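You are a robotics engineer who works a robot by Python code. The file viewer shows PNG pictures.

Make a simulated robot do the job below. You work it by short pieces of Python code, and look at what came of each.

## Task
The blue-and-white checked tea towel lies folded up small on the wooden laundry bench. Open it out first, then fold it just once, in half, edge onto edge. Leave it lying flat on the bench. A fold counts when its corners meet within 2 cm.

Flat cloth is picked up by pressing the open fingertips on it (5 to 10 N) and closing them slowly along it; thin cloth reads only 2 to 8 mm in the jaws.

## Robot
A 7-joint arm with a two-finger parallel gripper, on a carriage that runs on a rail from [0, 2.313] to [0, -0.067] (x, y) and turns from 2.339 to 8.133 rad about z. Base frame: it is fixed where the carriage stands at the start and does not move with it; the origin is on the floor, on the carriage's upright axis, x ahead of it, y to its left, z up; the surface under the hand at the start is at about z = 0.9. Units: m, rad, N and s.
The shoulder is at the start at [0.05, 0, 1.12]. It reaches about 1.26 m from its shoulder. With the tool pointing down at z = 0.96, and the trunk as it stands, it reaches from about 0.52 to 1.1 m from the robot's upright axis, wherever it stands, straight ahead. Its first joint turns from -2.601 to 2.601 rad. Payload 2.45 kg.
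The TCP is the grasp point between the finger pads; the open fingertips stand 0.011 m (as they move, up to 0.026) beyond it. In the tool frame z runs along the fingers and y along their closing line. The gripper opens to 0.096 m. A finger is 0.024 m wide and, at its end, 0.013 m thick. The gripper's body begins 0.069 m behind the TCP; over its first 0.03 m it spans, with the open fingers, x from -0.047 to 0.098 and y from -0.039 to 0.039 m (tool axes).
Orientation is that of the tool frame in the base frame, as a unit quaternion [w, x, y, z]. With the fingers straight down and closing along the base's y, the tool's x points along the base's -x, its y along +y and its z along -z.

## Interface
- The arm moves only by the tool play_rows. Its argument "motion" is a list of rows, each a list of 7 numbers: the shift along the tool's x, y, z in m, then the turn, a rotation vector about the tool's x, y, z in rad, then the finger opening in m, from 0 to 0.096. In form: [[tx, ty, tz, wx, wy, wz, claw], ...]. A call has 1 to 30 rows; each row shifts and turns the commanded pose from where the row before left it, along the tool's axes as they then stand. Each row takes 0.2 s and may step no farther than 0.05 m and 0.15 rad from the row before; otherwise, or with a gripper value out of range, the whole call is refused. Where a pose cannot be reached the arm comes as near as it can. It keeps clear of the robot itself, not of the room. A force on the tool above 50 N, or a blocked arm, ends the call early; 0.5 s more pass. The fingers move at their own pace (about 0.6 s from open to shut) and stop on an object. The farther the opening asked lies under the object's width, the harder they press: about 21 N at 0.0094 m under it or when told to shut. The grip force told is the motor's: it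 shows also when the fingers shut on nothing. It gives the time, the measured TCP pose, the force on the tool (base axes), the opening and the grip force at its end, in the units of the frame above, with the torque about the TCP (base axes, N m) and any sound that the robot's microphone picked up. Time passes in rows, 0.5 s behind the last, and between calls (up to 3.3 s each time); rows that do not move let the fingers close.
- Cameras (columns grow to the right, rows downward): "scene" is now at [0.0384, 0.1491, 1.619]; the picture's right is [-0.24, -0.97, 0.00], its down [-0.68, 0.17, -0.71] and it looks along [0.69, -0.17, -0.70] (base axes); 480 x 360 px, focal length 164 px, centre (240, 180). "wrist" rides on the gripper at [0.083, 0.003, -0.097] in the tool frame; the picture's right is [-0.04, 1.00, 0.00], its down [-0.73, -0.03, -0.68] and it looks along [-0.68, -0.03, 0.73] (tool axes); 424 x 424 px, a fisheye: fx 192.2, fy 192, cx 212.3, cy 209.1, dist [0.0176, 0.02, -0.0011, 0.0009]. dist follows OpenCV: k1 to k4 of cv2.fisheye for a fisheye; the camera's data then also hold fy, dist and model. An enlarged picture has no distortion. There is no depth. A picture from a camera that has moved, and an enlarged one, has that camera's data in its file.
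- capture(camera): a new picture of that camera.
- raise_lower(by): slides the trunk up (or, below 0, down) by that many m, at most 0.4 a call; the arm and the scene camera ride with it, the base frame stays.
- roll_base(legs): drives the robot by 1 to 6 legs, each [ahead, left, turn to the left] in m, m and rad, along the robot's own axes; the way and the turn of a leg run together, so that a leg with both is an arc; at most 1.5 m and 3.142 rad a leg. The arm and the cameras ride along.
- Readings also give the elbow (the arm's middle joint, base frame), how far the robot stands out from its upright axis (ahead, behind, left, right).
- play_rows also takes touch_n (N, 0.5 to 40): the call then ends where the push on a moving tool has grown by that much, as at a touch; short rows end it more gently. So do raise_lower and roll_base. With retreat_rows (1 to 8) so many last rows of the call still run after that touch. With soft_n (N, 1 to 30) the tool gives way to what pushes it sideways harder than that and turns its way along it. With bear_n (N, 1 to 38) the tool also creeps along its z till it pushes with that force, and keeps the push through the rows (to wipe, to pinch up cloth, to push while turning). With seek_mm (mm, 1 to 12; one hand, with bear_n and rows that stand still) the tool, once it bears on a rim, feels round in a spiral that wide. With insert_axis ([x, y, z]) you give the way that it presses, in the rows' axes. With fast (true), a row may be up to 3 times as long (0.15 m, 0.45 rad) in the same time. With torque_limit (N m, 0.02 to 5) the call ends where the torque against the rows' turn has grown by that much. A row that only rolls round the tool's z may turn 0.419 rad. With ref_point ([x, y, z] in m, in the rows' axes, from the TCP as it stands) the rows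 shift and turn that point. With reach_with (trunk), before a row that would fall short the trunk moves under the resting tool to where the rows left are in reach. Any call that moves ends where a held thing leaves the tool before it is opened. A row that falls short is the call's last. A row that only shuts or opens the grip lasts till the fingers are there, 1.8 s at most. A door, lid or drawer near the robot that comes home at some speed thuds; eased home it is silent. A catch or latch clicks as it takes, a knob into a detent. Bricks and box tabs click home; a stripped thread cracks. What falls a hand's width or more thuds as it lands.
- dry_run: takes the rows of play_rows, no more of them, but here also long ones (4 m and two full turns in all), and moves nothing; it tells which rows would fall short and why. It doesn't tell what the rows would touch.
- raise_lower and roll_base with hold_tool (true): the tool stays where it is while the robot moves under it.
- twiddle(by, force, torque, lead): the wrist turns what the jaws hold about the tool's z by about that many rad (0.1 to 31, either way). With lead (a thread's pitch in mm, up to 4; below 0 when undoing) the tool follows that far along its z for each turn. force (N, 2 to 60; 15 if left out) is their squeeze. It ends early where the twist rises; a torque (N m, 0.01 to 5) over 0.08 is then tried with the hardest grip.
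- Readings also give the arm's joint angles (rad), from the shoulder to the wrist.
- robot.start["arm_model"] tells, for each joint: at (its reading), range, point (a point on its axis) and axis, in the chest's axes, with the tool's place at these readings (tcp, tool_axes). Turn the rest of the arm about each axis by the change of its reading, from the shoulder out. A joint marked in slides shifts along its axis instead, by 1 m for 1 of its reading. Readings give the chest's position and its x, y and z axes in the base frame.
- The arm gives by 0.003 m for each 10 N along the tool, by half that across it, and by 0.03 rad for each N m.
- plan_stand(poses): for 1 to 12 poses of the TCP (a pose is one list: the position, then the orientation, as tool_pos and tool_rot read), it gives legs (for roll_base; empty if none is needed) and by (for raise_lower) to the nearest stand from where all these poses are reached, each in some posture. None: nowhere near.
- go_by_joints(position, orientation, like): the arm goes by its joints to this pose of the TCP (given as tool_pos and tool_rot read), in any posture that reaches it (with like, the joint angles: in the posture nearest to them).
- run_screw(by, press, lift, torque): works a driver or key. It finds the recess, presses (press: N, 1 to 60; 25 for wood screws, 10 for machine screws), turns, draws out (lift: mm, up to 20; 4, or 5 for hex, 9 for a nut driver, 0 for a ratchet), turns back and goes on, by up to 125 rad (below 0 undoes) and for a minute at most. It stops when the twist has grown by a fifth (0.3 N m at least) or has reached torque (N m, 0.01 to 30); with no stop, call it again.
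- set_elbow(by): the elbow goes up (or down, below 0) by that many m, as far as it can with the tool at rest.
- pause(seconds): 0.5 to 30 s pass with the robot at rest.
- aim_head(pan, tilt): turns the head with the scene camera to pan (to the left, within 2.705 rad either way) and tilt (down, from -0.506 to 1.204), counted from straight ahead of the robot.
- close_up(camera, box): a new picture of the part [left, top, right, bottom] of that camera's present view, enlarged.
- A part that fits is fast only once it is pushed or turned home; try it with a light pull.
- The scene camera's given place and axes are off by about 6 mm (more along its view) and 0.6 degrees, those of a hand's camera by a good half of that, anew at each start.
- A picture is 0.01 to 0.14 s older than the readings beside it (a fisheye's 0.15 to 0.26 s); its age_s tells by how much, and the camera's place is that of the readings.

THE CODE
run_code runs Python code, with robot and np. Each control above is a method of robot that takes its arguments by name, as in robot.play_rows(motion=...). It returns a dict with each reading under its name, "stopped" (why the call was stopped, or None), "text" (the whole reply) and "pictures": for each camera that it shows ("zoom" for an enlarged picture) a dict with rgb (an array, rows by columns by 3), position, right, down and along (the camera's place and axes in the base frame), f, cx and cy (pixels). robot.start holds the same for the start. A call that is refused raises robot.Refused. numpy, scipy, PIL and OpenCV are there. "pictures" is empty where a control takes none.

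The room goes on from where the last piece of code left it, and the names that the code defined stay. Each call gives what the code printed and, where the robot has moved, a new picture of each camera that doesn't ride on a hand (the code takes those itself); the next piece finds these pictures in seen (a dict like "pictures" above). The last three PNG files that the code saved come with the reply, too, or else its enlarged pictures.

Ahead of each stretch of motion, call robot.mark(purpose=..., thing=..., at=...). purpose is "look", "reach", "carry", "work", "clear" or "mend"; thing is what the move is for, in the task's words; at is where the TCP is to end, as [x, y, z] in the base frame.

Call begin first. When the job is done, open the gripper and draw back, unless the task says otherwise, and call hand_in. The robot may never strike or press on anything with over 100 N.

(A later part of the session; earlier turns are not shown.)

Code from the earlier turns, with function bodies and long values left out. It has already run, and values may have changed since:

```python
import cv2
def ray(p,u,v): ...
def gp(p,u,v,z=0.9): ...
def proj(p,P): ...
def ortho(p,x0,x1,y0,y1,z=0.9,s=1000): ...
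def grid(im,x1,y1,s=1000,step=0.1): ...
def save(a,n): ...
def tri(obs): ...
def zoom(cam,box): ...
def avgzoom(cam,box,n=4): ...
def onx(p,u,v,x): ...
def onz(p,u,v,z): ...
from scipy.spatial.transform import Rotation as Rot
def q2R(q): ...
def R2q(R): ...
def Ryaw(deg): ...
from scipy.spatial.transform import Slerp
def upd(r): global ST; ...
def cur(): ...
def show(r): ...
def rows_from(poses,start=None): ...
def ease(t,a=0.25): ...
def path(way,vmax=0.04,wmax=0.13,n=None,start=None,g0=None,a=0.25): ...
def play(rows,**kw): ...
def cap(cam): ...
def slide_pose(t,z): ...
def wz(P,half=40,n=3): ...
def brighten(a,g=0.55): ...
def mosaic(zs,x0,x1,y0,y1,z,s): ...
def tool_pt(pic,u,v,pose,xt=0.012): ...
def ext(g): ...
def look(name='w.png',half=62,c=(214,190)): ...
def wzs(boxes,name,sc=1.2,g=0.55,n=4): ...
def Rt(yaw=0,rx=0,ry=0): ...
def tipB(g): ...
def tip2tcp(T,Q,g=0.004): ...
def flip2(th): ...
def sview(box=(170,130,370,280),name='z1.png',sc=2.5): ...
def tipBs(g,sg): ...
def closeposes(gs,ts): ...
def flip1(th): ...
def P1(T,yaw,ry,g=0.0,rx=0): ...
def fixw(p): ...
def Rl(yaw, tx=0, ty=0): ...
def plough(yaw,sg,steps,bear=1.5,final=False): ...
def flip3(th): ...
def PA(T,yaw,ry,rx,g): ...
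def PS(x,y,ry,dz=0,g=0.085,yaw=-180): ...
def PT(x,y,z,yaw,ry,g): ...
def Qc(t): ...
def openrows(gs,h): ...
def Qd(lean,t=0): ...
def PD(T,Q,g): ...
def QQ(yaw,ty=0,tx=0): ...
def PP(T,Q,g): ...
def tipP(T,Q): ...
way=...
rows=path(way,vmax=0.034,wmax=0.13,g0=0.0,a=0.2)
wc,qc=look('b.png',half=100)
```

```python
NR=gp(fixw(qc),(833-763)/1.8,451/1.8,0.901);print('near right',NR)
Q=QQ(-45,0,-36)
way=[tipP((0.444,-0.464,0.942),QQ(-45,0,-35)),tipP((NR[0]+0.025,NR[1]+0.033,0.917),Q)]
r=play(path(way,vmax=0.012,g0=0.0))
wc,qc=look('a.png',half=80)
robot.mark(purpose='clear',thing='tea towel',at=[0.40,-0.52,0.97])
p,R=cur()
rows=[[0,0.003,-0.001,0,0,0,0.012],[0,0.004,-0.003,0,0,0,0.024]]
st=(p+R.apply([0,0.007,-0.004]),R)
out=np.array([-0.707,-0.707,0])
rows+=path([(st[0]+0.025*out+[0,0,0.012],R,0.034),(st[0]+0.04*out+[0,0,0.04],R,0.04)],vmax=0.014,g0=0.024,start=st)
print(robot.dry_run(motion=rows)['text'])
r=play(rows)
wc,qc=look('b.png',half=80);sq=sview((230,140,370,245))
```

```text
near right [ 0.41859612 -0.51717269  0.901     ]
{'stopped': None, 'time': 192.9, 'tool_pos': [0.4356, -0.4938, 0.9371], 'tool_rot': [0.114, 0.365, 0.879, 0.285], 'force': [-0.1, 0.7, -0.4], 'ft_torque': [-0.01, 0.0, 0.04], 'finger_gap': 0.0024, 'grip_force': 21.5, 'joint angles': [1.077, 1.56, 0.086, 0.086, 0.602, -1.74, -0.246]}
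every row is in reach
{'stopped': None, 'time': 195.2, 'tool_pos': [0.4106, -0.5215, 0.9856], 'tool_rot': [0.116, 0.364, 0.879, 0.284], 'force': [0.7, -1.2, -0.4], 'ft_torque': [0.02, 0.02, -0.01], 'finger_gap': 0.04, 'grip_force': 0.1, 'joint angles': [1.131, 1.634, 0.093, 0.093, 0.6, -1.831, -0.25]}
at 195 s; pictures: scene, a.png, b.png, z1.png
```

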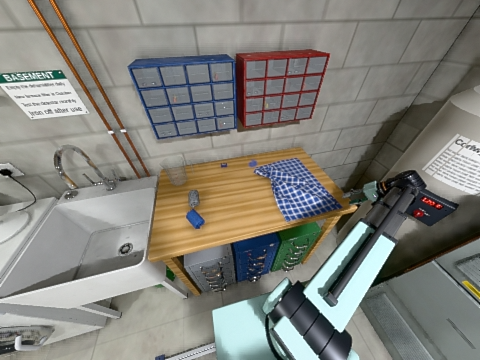

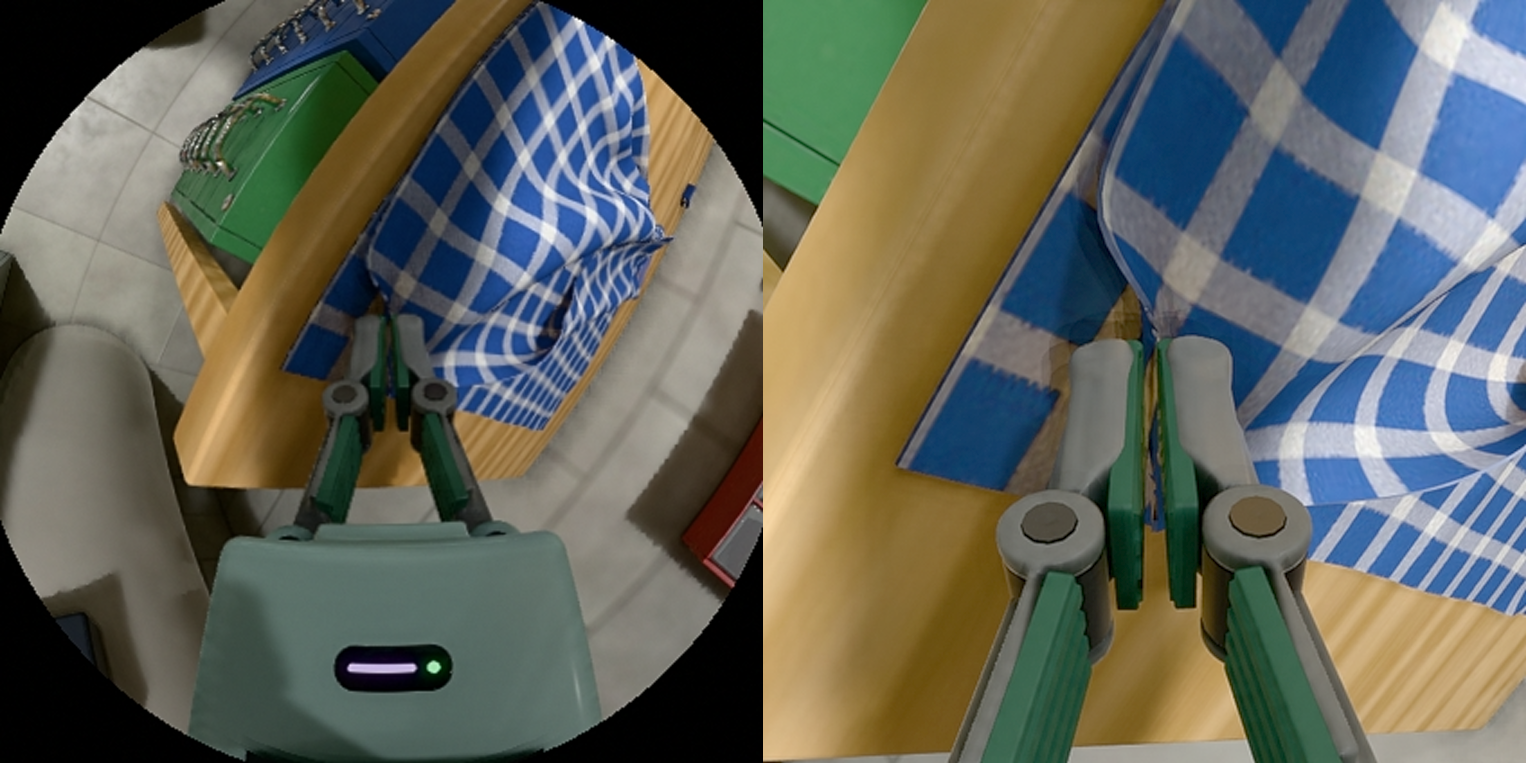

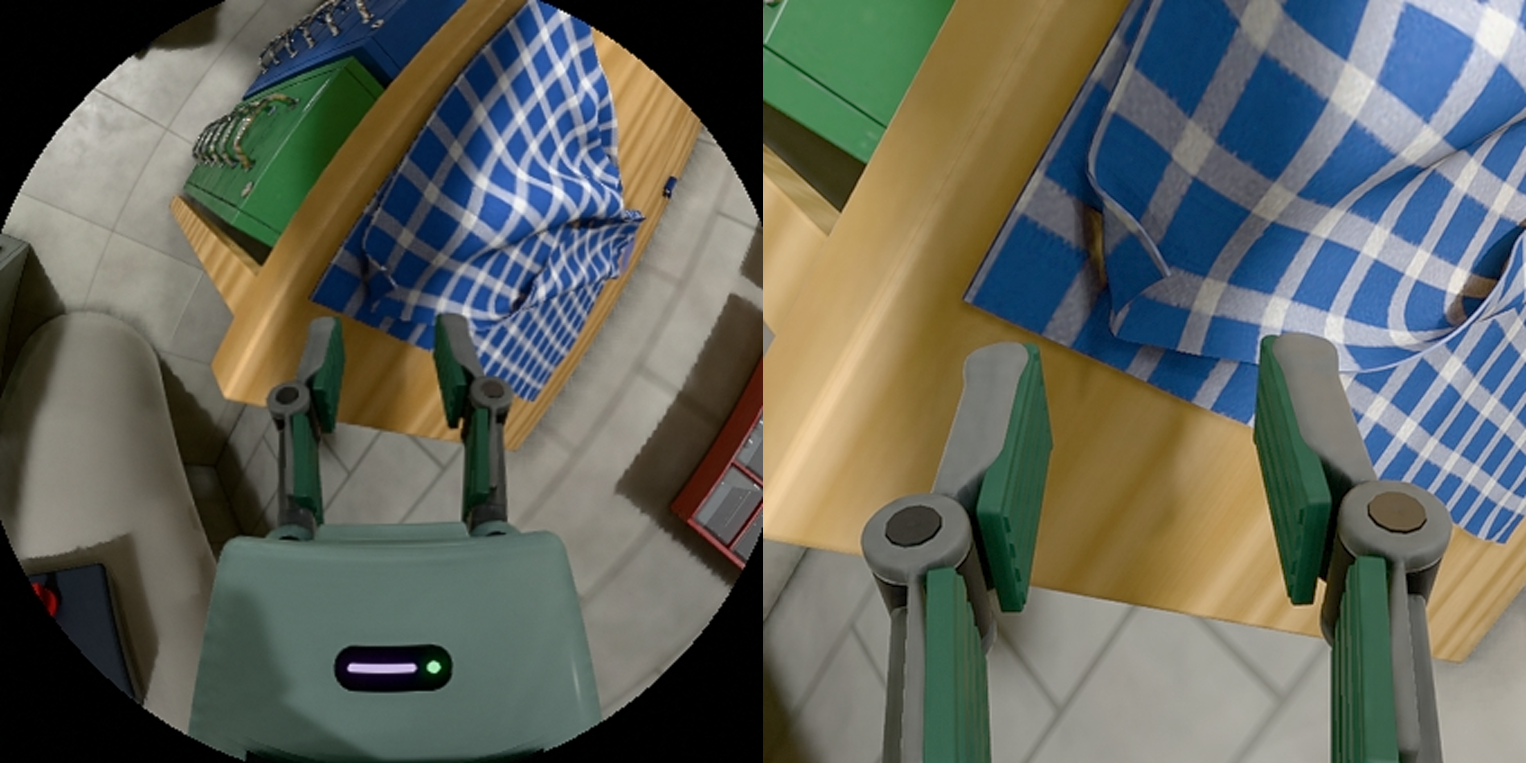

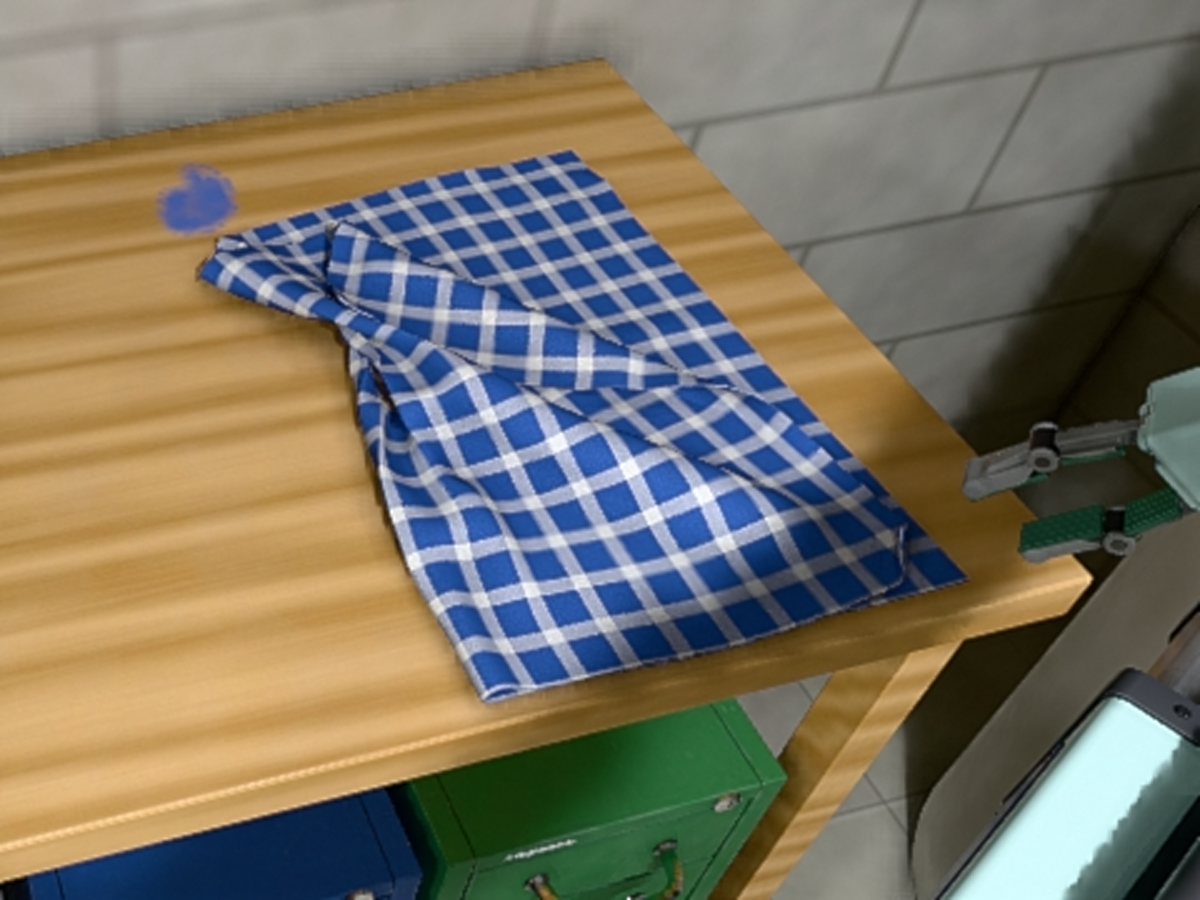

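```python
print(cur())
sview([230,140,370,245])
```

```text
(array([ 0.4106, -0.5215,  0.9856]), Rotation.from_matrix(array([[-0.70787662,  0.57445542,  0.41098865],
                            [ 0.70633045,  0.57337561,  0.41513577],
                            [ 0.00282612,  0.5841587 , -0.81163454]])))
at 195 s; pictures: z1.png
```

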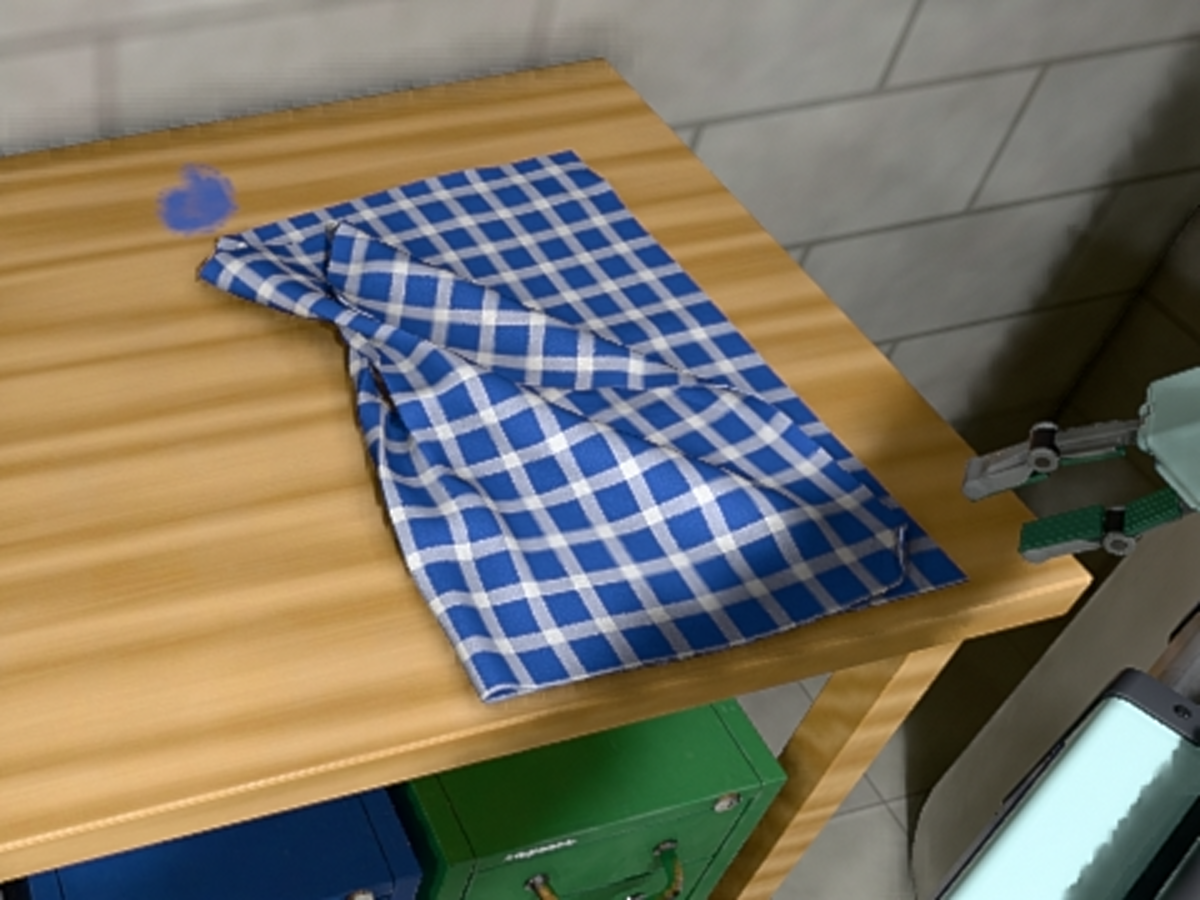

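```python
qa=avgzoom('scene',[248,158,308,203],6);save(brighten(cv2.resize(qa['rgb'],None,fx=2.6,fy=2.6,interpolation=cv2.INTER_CUBIC),0.8),'z1.png')
wc=cap('wrist');print(proj(wc,[0.77,-0.19,0.92]))
qb=wz([0.76,-0.2,0.92],45,4);save(np.hstack([cv2.resize(wc['rgb'],None,fx=1.8,fy=1.8,interpolation=cv2.INTER_CUBIC),brighten(cv2.resize(qb['rgb'],None,fx=1.8,fy=1.8,interpolation=cv2.INTER_CUBIC),0.7)]),'w.png');qbf=fixw(qb)
```

```text
[351.40117595 120.39399546]
at 195 s; pictures: z1.png, w.png
```

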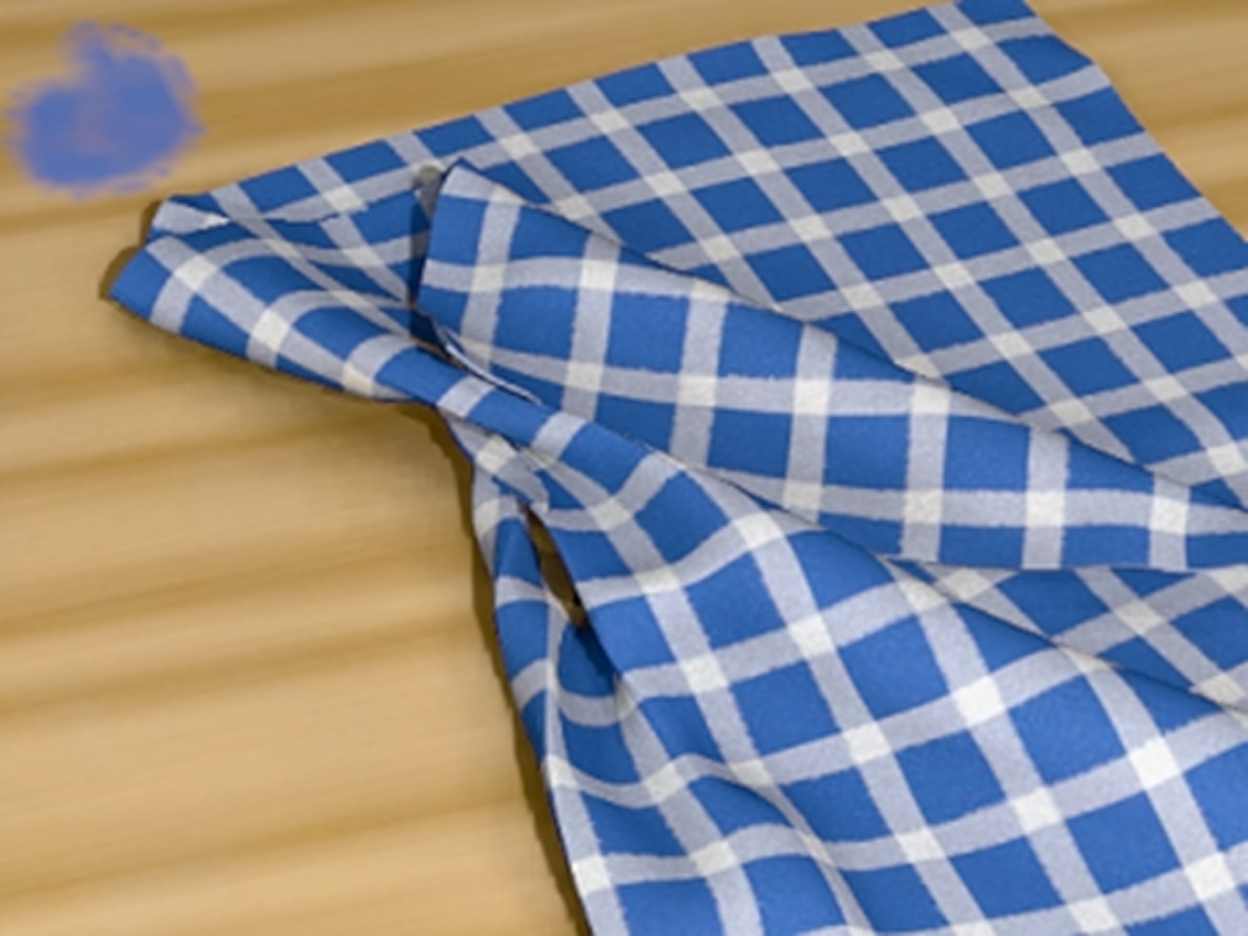

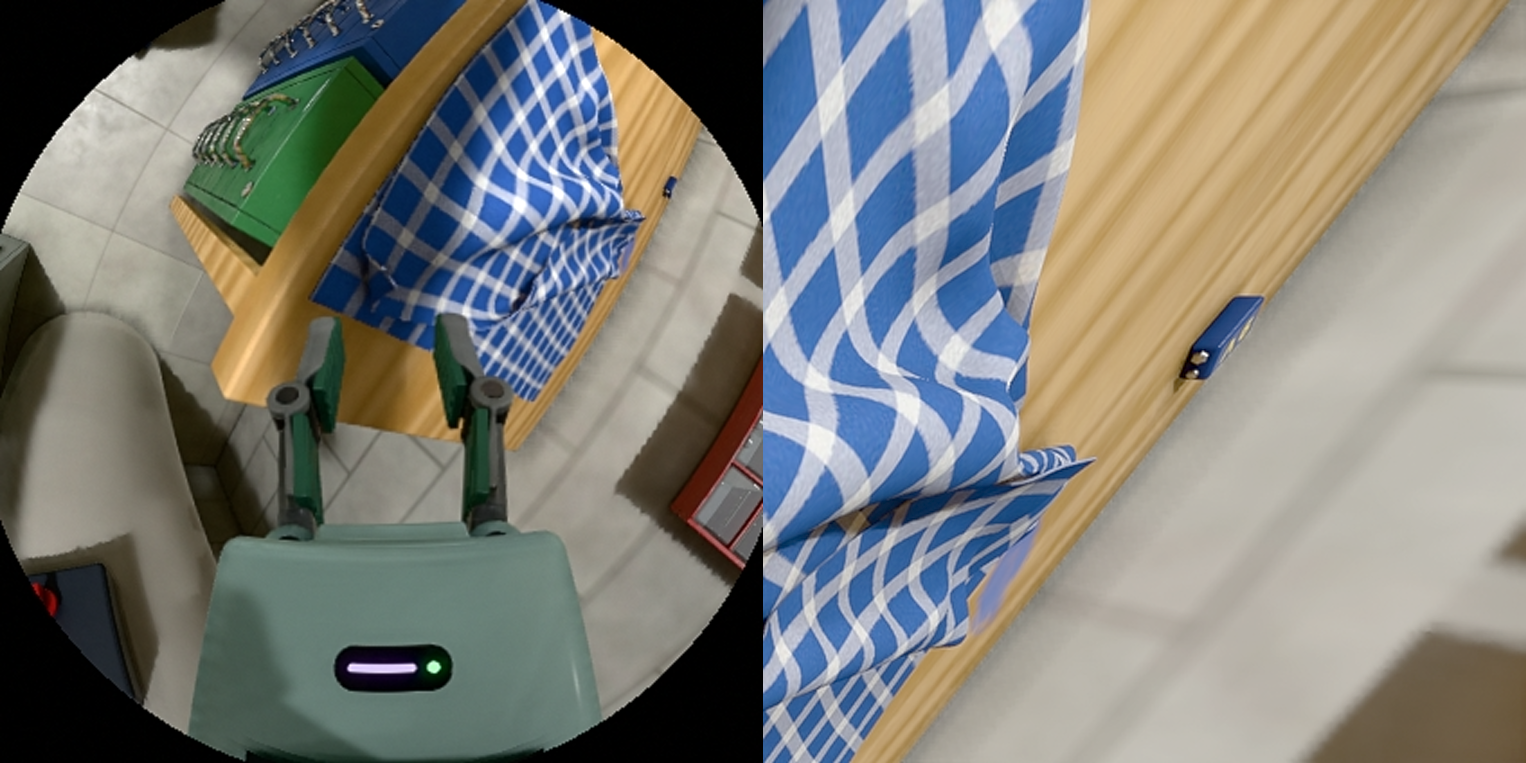

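```python
qa2=dict(qa);
for off in [(0,0,0),(0.01,0.02,0),(0.01,0.03,0)]:
    qa2['position']=qa['position']+np.array(off)
    print(off,tri([(qa2,457/2.6,160/2.6),(qbf,(1097-763)/1.8,460/1.8)]))
# battery check for calibration between the two cameras
print('batt wrist',gp(qbf,(1198-763)/1.8,362/1.8,0.909))
print('stain scene',gp(qa,100/2.6,115/2.6,0.9),'stain wrist',gp(qbf,(1005-763)/1.8,585/1.8,0.9))
for z in [0.9,0.92,0.94,0.96]:
    print(z,gp(qa,457/2.6,160/2.6,z).round(3),gp(qbf,(1097-763)/1.8,460/1.8,z).round(3))
print(qa['position'],qbf['position'])
qb2=avgzoom('wrist',[325,105,375,155],5);save(brighten(cv2.resize(qb2['rgb'],None,fx=2.4,fy=2.4,interpolation=cv2.INTER_CUBIC),0.7),'w.png')
```

```text
(0, 0, 0) (array([ 0.71883519, -0.23065274,  0.97428726]), [np.float64(0.024739011747808144), np.float64(0.024739011747808203)])
(0.01, 0.02, 0) (array([ 0.73839803, -0.21586242,  0.96748775]), [np.float64(0.02322909755602758), np.float64(0.0232290975560277)])
(0.01, 0.03, 0) (array([ 0.74515234, -0.20967057,  0.96380605]), [np.float64(0.021243434993999187), np.float64(0.02124343499399915)])
batt wrist [9.17137753e-01 9.01880150e-04 9.09000000e-01]
stain scene [ 0.88629798 -0.18712996  0.9       ] stain wrist [ 0.91909575 -0.17220782  0.9       ]
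0.9 [ 0.834 -0.295  0.9  ] [ 0.905 -0.082  0.9  ]
0.92 [ 0.812 -0.283  0.92 ] [ 0.833 -0.132  0.92 ]
0.94 [ 0.79  -0.271  0.94 ] [ 0.761 -0.183  0.94 ]
0.96 [ 0.768 -0.26   0.96 ] [ 0.689 -0.233  0.96 ]
[0.0387 0.1214 1.619 ] [ 0.30833725 -0.49918847  1.06556165]
at 195 s; pictures: w.png
```

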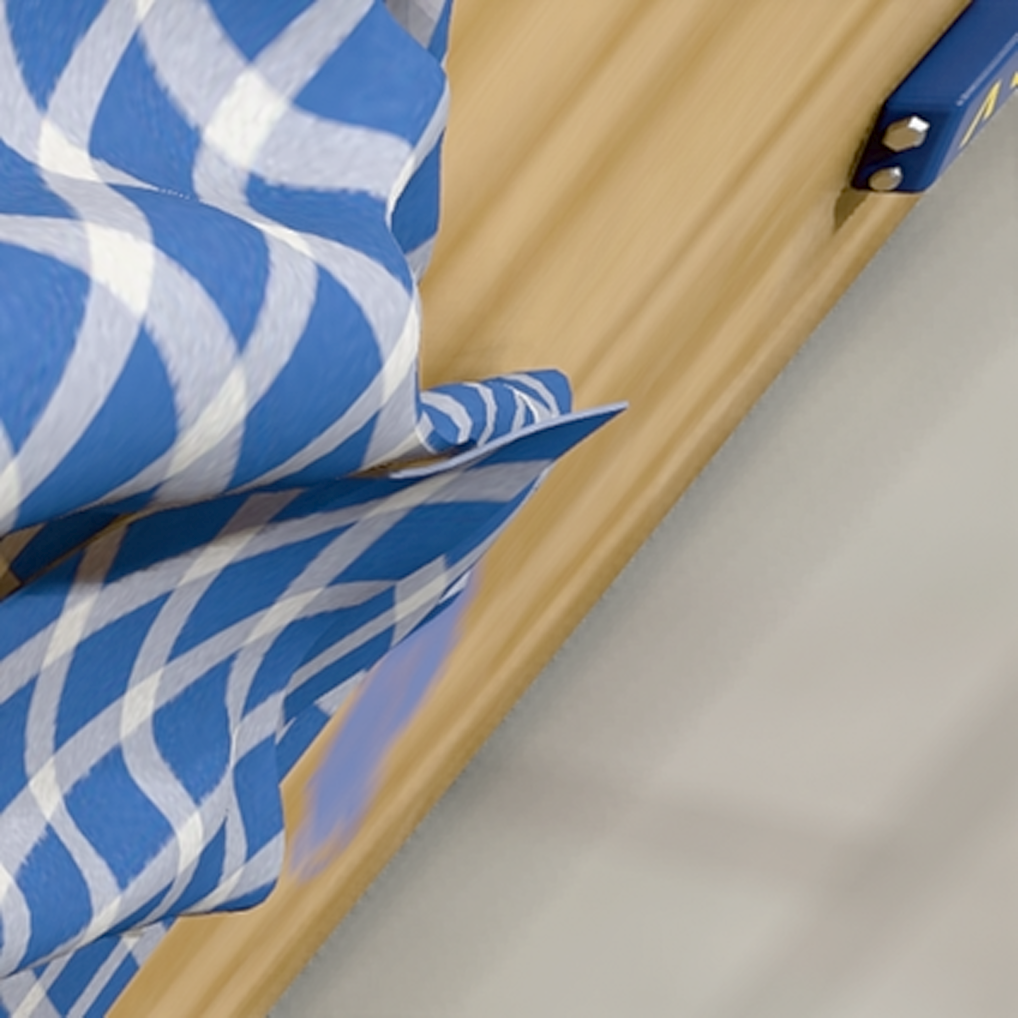

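```python
qb2f=fixw(qb2)
for off in [(0.01,0.02,0),(0.015,0.025,0)]:
    qa2['position']=qa['position']+np.array(off)
    for nm,a,b in [('c2',(457,160),(280,880)),('c2b',(457,160),(272,908)),('kink',(105,295),(625,405)),('kink2',(160,205),(625,405)),('kink3',(105,295),(568,375))]:
        X,r=tri([(qa2,a[0]/2.6,a[1]/2.6),(qb2f,b[0]/2.4,b[1]/2.4)]);print(off,nm,X.round(3),np.round(r,4))
qs=avgzoom('scene',[230,140,370,245],4);qs2=dict(qs);qs2['position']=qs['position']+np.array([0.01,0.02,0])
save(grid(ortho(qs2,0.38,0.95,-0.60,-0.05,0.91,1800),0.95,-0.05,1800,0.05),'z1.png')
qb3=avgzoom('wrist',[300,110,365,175],5);save(brighten(cv2.resize(qb3['rgb'],None,fx=2.4,fy=2.4,interpolation=cv2.INTER_CUBIC),0.7),'w.png');qb3f=fixw(qb3)
```

```text
(0.01, 0.02, 0) c2 [ 0.817 -0.261  0.927] [0.0017 0.0017]
(0.01, 0.02, 0) c2b [ 0.821 -0.263  0.926] [0.0043 0.0043]
(0.01, 0.02, 0) kink [ 0.805 -0.143  0.917] [0.0107 0.0107]
(0.01, 0.02, 0) kink2 [ 0.806 -0.155  0.931] [0.0052 0.0052]
(0.01, 0.02, 0) kink3 [ 0.806 -0.141  0.908] [0.0046 0.0046]
(0.015, 0.025, 0) c2 [ 0.824 -0.257  0.925] [0.0018 0.0018]
(0.015, 0.025, 0) c2b [ 0.829 -0.26   0.924] [0.0044 0.0044]
(0.015, 0.025, 0) kink [ 0.811 -0.138  0.915] [0.0106 0.0106]
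(0.015, 0.025, 0) kink2 [ 0.812 -0.15   0.929] [0.0054 0.0054]
(0.015, 0.025, 0) kink3 [ 0.813 -0.137  0.906] [0.0044 0.0044]
at 195 s; pictures: z1.png, w.png
```

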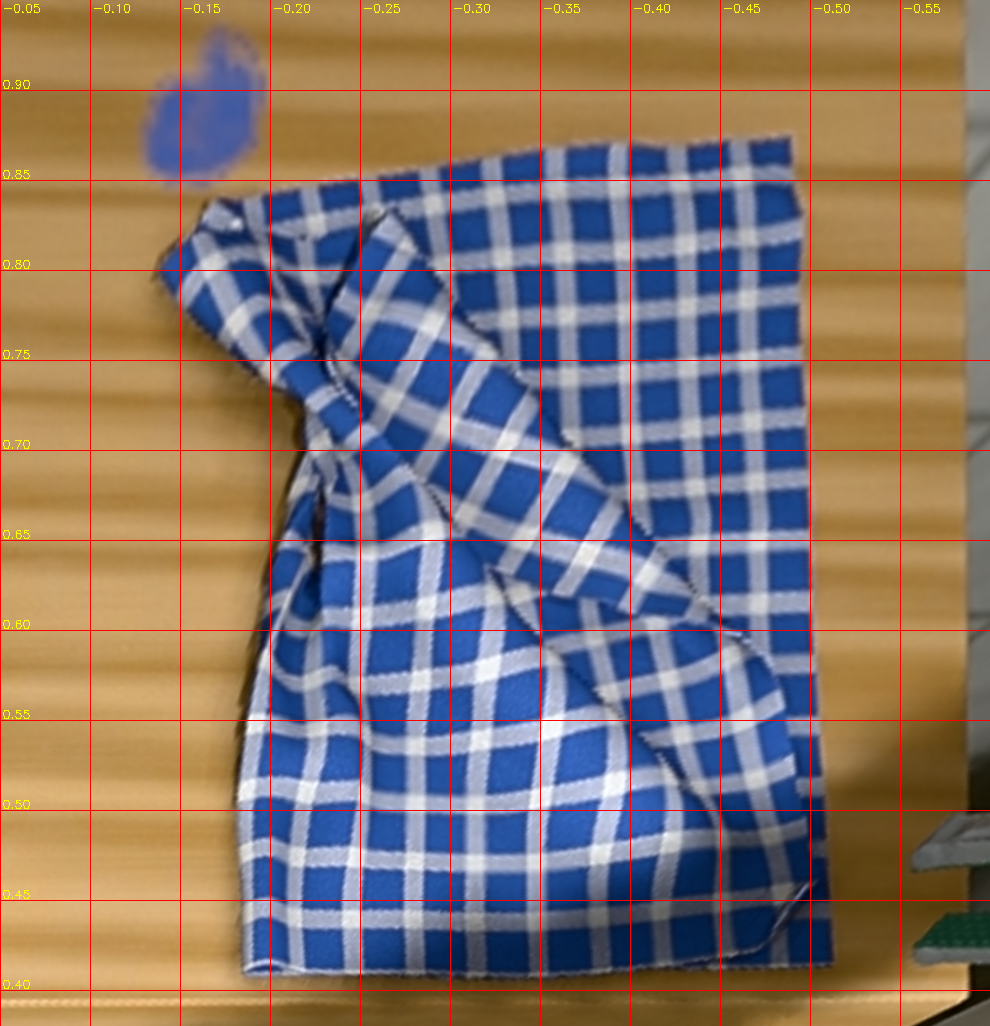

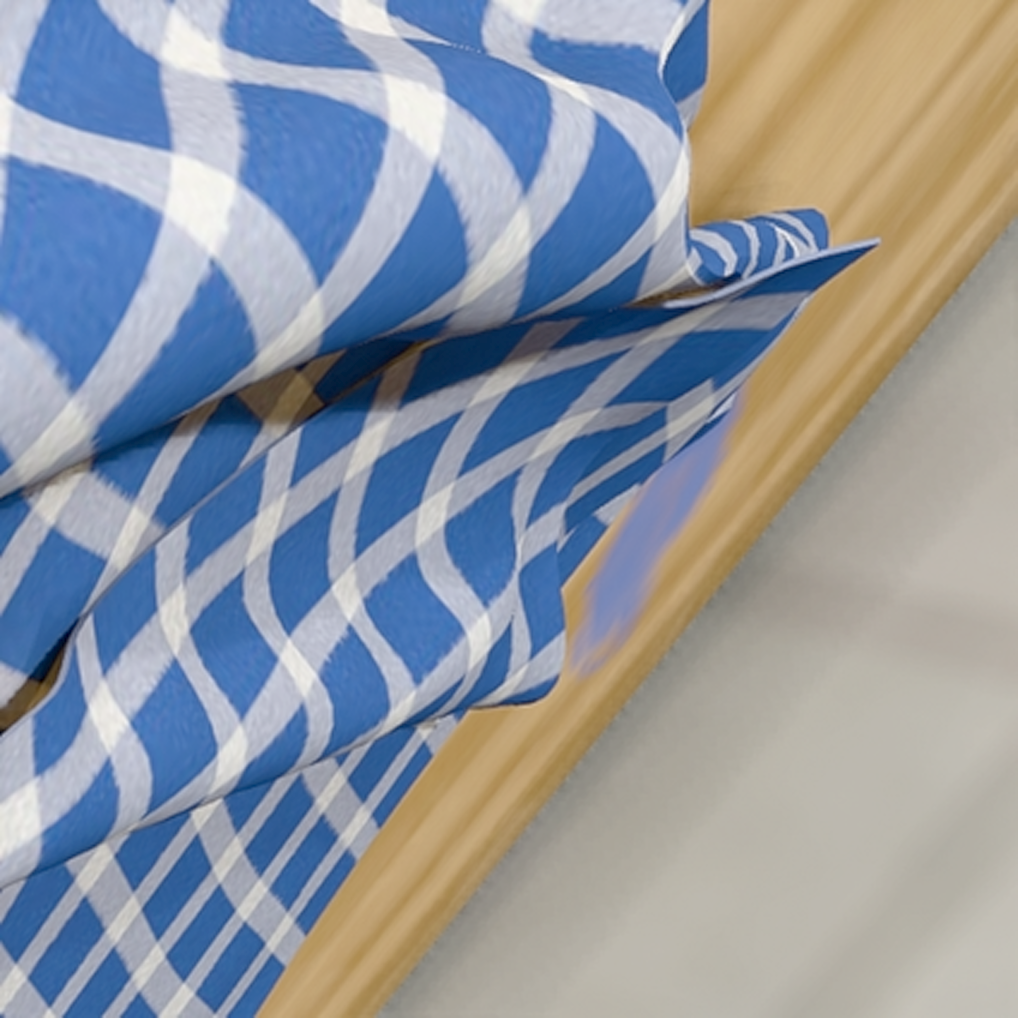

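```python
for off in [(0.01,0.02,0),(0.015,0.025,0)]:
    qa2['position']=qa['position']+np.array(off)
    for nm,a,b in [('tip',(445,345),(878,240)),('tip2',(435,325),(878,240)),('e',(540,400),(660,305))]:
        X,r=tri([(qa2,a[0]/2.6,a[1]/2.6),(qb3f,b[0]/2.4,b[1]/2.4)]);print(off,nm,X.round(3),np.round(r,4))
qc=avgzoom('scene',[260,164,284,182],8)
im=brighten(cv2.resize(qc['rgb'],None,fx=2.4,fy=2.4,interpolation=cv2.INTER_CUBIC),0.7)
qc2=dict(qc);qc2['position']=qc['position']+np.array([0.012,0.022,0])
for z in np.arange(0.92,0.961,0.005):
    u,v=proj(qc2,gp(qb3f,878/2.4,240/2.4,z))*2.4;cv2.circle(im,(int(u),int(v)),3,(255,0,0),-1);cv2.putText(im,'%.3f'%z,(int(u)+4,int(v)),0,0.4,(255,255,0),1)
save(im,'z1.png')
```

```text
(0.01, 0.02, 0) tip [ 0.714 -0.213  0.95 ] [0.0023 0.0023]
(0.01, 0.02, 0) tip2 [ 0.719 -0.211  0.95 ] [0. 0.]
(0.01, 0.02, 0) e [ 0.703 -0.24   0.929] [0.0005 0.0005]
(0.015, 0.025, 0) tip [ 0.721 -0.208  0.948] [0.0021 0.0021]
(0.015, 0.025, 0) tip2 [ 0.726 -0.207  0.949] [0.0002 0.0002]
(0.015, 0.025, 0) e [ 0.709 -0.236  0.927] [0.0002 0.0002]
at 195 s; pictures: z1.png
```

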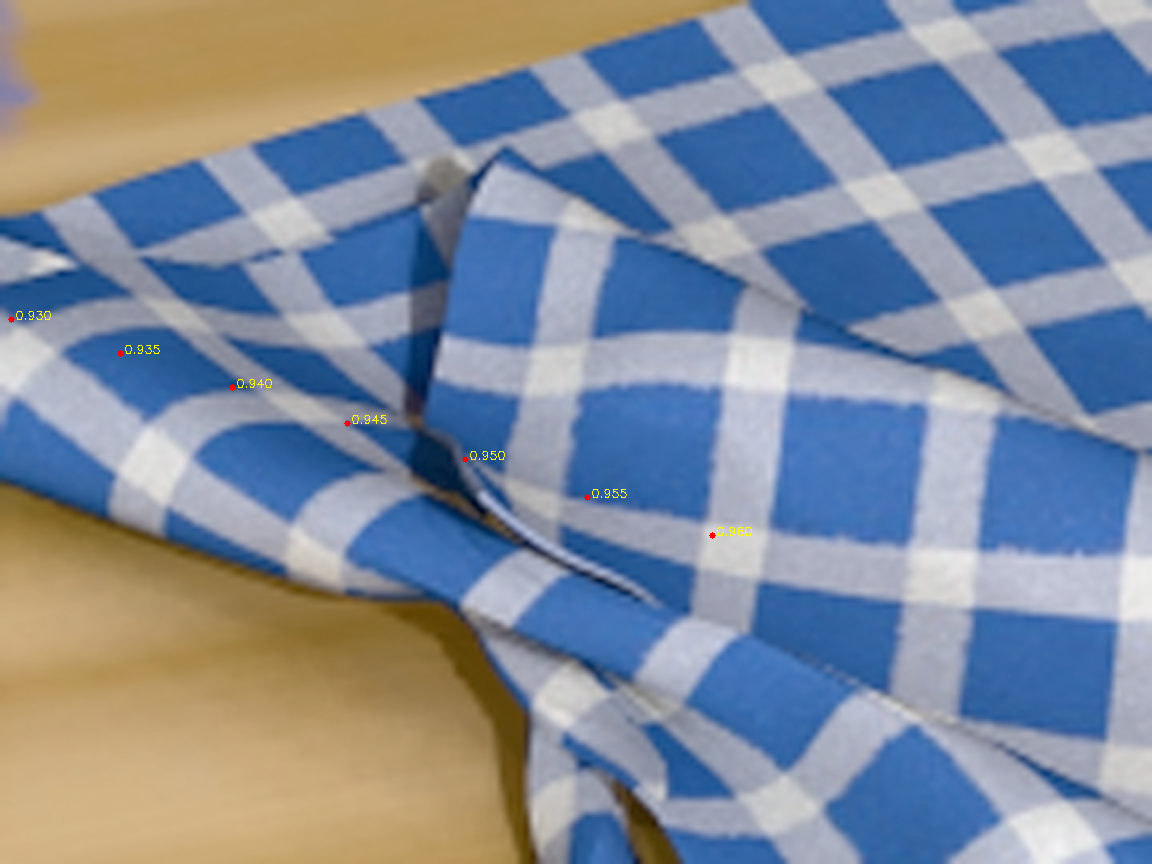

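```python
C2=np.array([0.719,-0.211,0.950])
Q1=QQ(22,-20,15)
print(Q1.as_matrix().round(2))
Ppre=C2-Q1.apply([0,0,0.06])
p0,R0=cur()
Qm=Slerp([0,1],Rot.concatenate([R0,Q1]))(0.55)
way=[(np.array([0.56,-0.35,1.03]),Qm,0.04),(Ppre,Q1,0.04)]
rows=path(way,vmax=0.04,wmax=0.13)
print(len(rows),Ppre,'wrist',Ppre-Q1.apply([0,0,0.217]))
print(robot.dry_run(motion=rows)['text'][:400])
robot.mark(purpose='reach',thing='second corner of the tea towel',at=[float(x) for x in C2])
play(rows)
wc,qc=look();wcf=fixw(wc);qcf=fixw(qc)
```

```text
[[-0.87 -0.28  0.4 ]
 [-0.35  0.93 -0.12]
 [-0.34 -0.24 -0.91]]
15 [ 0.69480407 -0.20402707  1.0044604 ] wrist [ 0.60729548 -0.1788083   1.20142552]
every row is in reach
{'stopped': None, 'time': 198.7, 'tool_pos': [0.6947, -0.2039, 1.0067], 'tool_rot': [0.194, -0.162, 0.963, -0.093], 'force': [0.1, -0.9, 0.0], 'ft_torque': [-0.01, -0.01, -0.03], 'finger_gap': 0.04, 'grip_force': 0.0, 'joint angles': [0.26, 1.712, 0.063, 0.061, -0.005, -1.279, -0.602]}
at 199 s; pictures: scene, w.png
```

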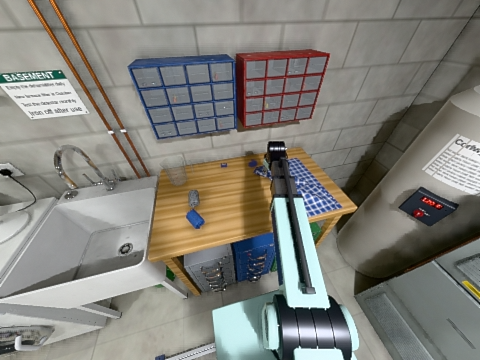

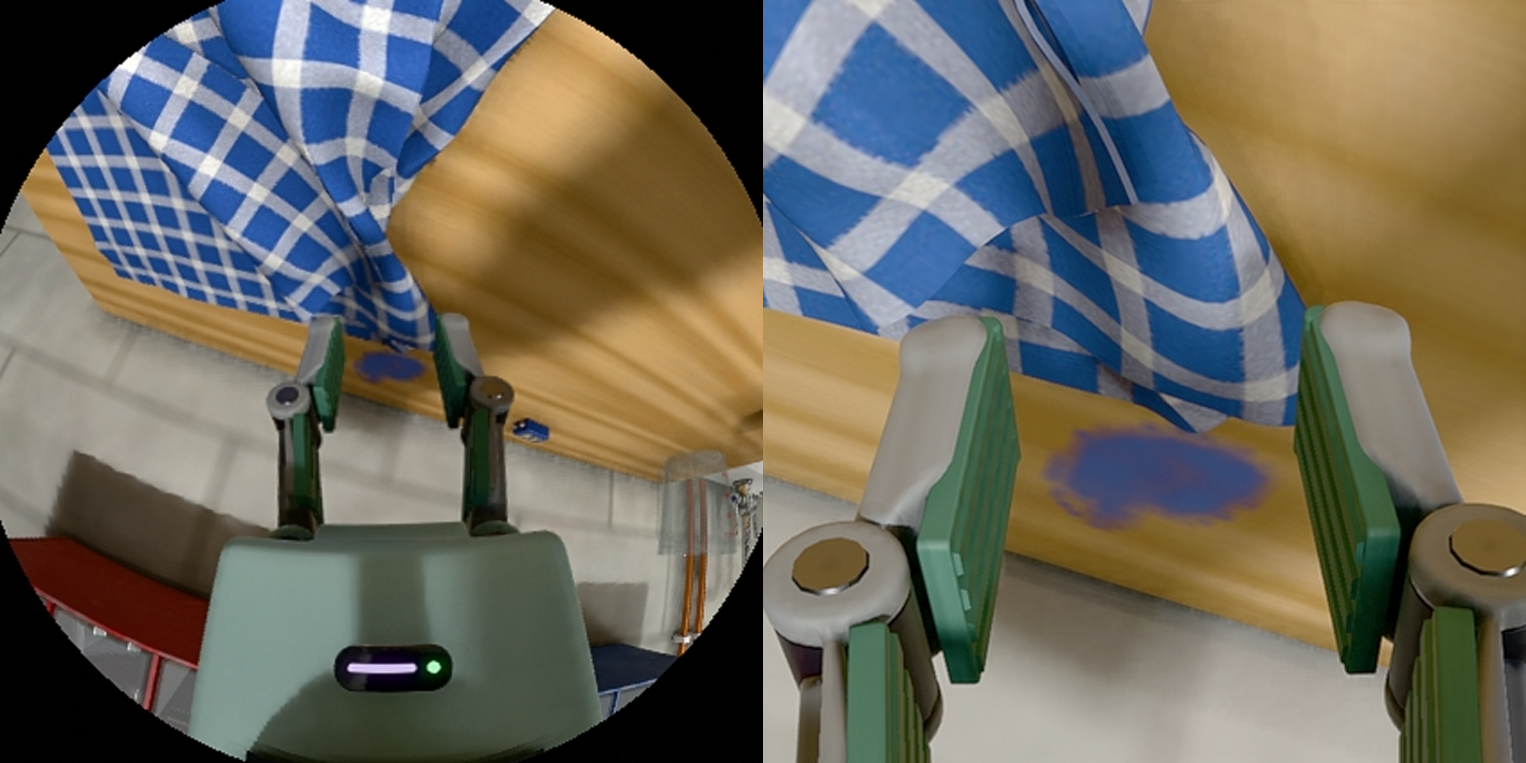

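```python
X,r=tri([(qcf,(1137-763)/1.8,203/1.8),(qb3f,878/2.4,240/2.4)]);print(X.round(4),np.round(r,4))
qa2['position']=qa['position']+np.array([0.012,0.022,0])
print(tri([(qcf,(1137-763)/1.8,203/1.8),(qb3f,878/2.4,240/2.4),(qa2,435/2.6,325/2.6)]))
qd=avgzoom('wrist',[170,110,240,180],4);qdf=fixw(qd)
im=brighten(cv2.resize(qd['rgb'],None,fx=2.2,fy=2.2,interpolation=cv2.INTER_CUBIC),0.7)
cols=[(255,0,0),(0,255,0),(255,255,0),(255,0,255),(0,255,255)]
for (u,v),c in zip([(808,297),(745,385),(735,290),(680,303)],cols):
    for z in np.arange(0.915,0.951,0.005):
        P=gp(qb3f,u/2.4,v/2.4,z);a,b=proj(qdf,P)*2.2
        if 0<a<im.shape[1] and 0<b<im.shape[0]:
            cv2.circle(im,(int(a),int(b)),3,c,-1);cv2.putText(im,'%.3f'%z,(int(a)+4,int(b)),0,0.4,c,1)
save(im,'w.png')
```

```text
[ 0.7125 -0.2158  0.9523] [0. 0.]
(array([ 0.72033375, -0.21179973,  0.94890121]), [np.float64(0.004413050990601454), np.float64(0.0018349709253255356), np.float64(0.0032118720727915065)])
at 199 s; pictures: w.png
```

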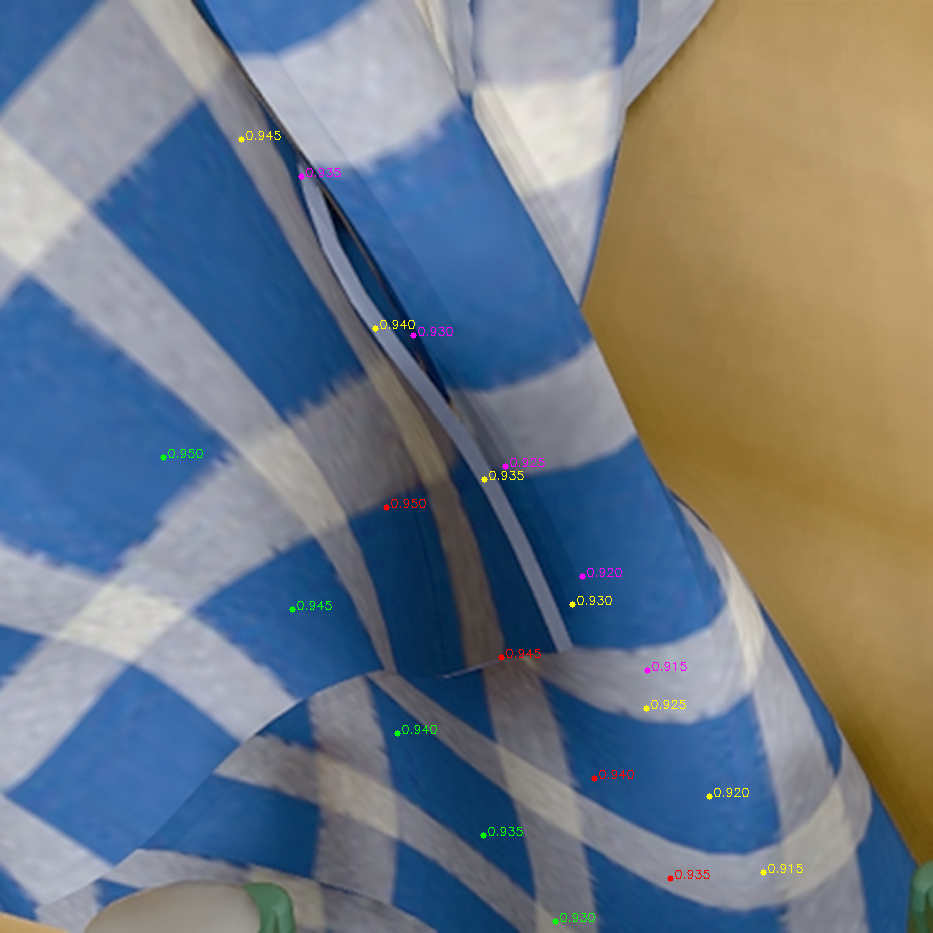

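```python
T=np.array([0.7125,-0.2158,0.9523])
L1=gp(qb3f,808/2.4,297/2.4,0.945);L2=gp(qb3f,745/2.4,385/2.4,0.942)
E1=gp(qb3f,735/2.4,290/2.4,0.939);E2=gp(qb3f,680/2.4,303/2.4,0.935)
for n,P in [('L1',L1),('L2',L2),('E1',E1),('E2',E2)]: print(n,P.round(4),(P-T).round(4),np.linalg.norm(P-T).round(4))
l=(L1-T)/np.linalg.norm(L1-T);e=(E1-T)/np.linalg.norm(E1-T);n=np.cross(e,l);n/=np.linalg.norm(n);print(l,e,l@e,n)
# ridge next to the corner: white band centre in scene (510,590 in qc zoom) and wrist (540,420)
qc2=dict(qa2)
for a,b in [((463,398),(540,420)),((558,435),(340,80))]:
    print('ridge',tri([(qa2,a[0]/2.6,a[1]/2.6),(qdf,b[0]/2.2,b[1]/2.2)]))
p,R=cur()
for n_,P in [('T',T),('L1',L1),('L2',L2),('E1',E1),('E2',E2)]: print(n_,R.inv().apply(P-p).round(4))
```

```text
L1 [ 0.7248 -0.2202  0.945 ] [ 0.0123 -0.0044 -0.0073] 0.015
L2 [ 0.7386 -0.231   0.942 ] [ 0.0261 -0.0152 -0.0103] 0.0319
E1 [ 0.7048 -0.2343  0.939 ] [-0.0077 -0.0185 -0.0133] 0.0241
E2 [ 0.6958 -0.2443  0.935 ] [-0.0167 -0.0285 -0.0173] 0.0373
[ 0.82157803 -0.29562392 -0.48745877] [-0.3208472  -0.76951236 -0.55218457] 0.23305245603892882 [ 0.21786569 -0.62733673  0.74765177]
ridge (array([ 0.72438418, -0.22315182,  0.91734018]), [np.float64(0.0016886892176918393), np.float64(0.0016886892176916416)])
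ridge (array([ 0.70494606, -0.24630975,  0.91281719]), [np.float64(0.00044756293724827013), np.float64(0.0004475629372481378)])
T [ 0.0073 -0.0028  0.0579]
L1 [ 0.0006 -0.0086  0.07  ]
L2 [-0.0066 -0.0217  0.0796]
E1 [ 0.0251 -0.0147  0.069 ]
E2 [ 0.0377 -0.0206  0.0702]
at 199 s; pictures: none, as the robot has not moved
```

```python
Q2=QQ(22,-20,30);print(Q2.as_matrix().round(2))
Tg=np.array([0.722,-0.2286,0.9375])
Pg=Tg-Q2.apply([0,0,0.024])
way=[(Pg-Q2.apply([0,0,0.03]),Q2,0.034),(Pg,Q2,0.032)]
rows=path(way,vmax=0.02,wmax=0.09);print(len(rows))
play(rows)
wc,qc=look();wcf=fixw(wc);qcf=fixw(qc)
p,R=cur();print(p-Pg, R.inv().apply(T-p).round(4))
```

```text
[[-0.79  0.54  0.3 ]
 [ 0.55  0.83 -0.05]
 [-0.27  0.12 -0.95]]
16
{'stopped': None, 'time': 202.5, 'tool_pos': [0.7147, -0.2259, 0.9606], 'tool_rot': [0.152, 0.286, 0.946, 0.023], 'force': [0.7, -0.5, -0.8], 'ft_torque': [0.01, 0.01, 0.0], 'finger_gap': 0.0326, 'grip_force': 0.1, 'joint angles': [0.3, 1.646, 0.086, 0.086, 0.049, -1.34, 0.279]}
[-0.00016214  0.0014924   0.00021785] [0.0095 0.0062 0.0068]
at 203 s; pictures: scene, w.png
```

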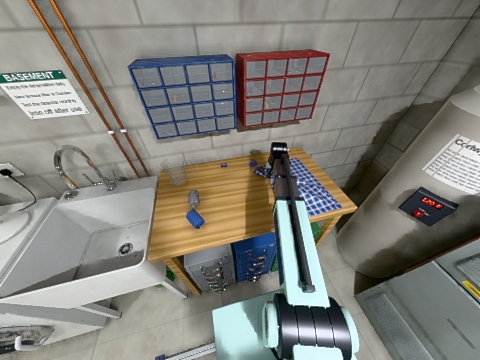

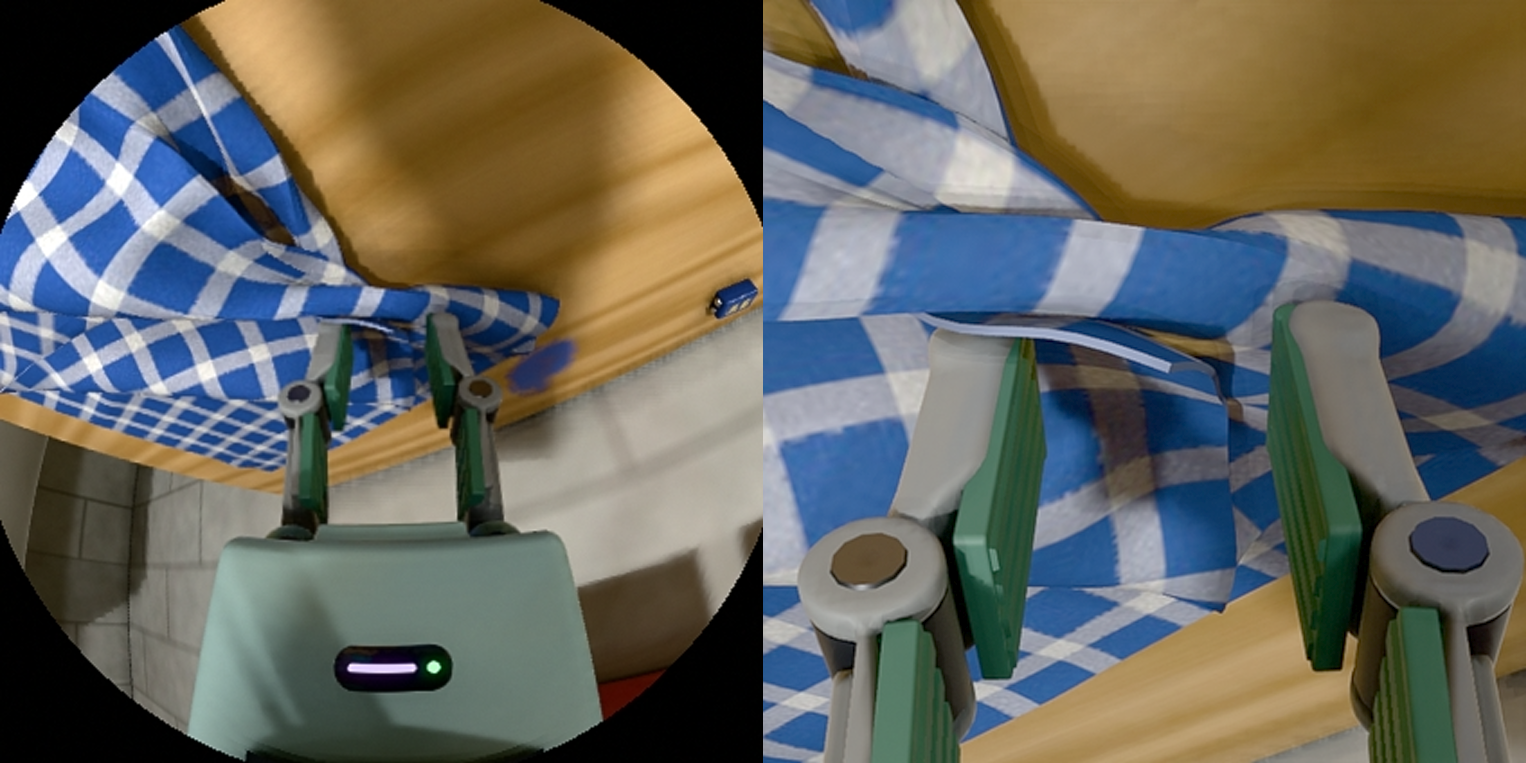

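```python
R0=Rot.from_matrix(np.array([[-1,0,0],[0,1,0],[0,0,-1.]]))
print((QQ(22,-20,15).inv()*Q1).magnitude())
qe=avgzoom('wrist',[160,140,270,250],4);qef=fixw(qe)
im=brighten(cv2.resize(qe['rgb'],None,fx=2.2,fy=2.2,interpolation=cv2.INTER_CUBIC),0.7)
for n_,P in [('T',T),('L1',L1),('L2',L2),('E1',E1),('E2',E2)]:
    a_,b_=proj(qef,P)*2.2;cv2.circle(im,(int(a_),int(b_)),3,(255,0,0),-1);cv2.putText(im,n_,(int(a_)+4,int(b_)),0,0.5,(255,255,0),1)
save(im,'w.png')
qa_=avgzoom('scene',[248,158,308,203],4);save(brighten(cv2.resize(qa_['rgb'],None,fx=2,fy=2,interpolation=cv2.INTER_CUBIC),0.8),'z1.png')
```

```text
0.0
at 203 s; pictures: w.png, z1.png
```

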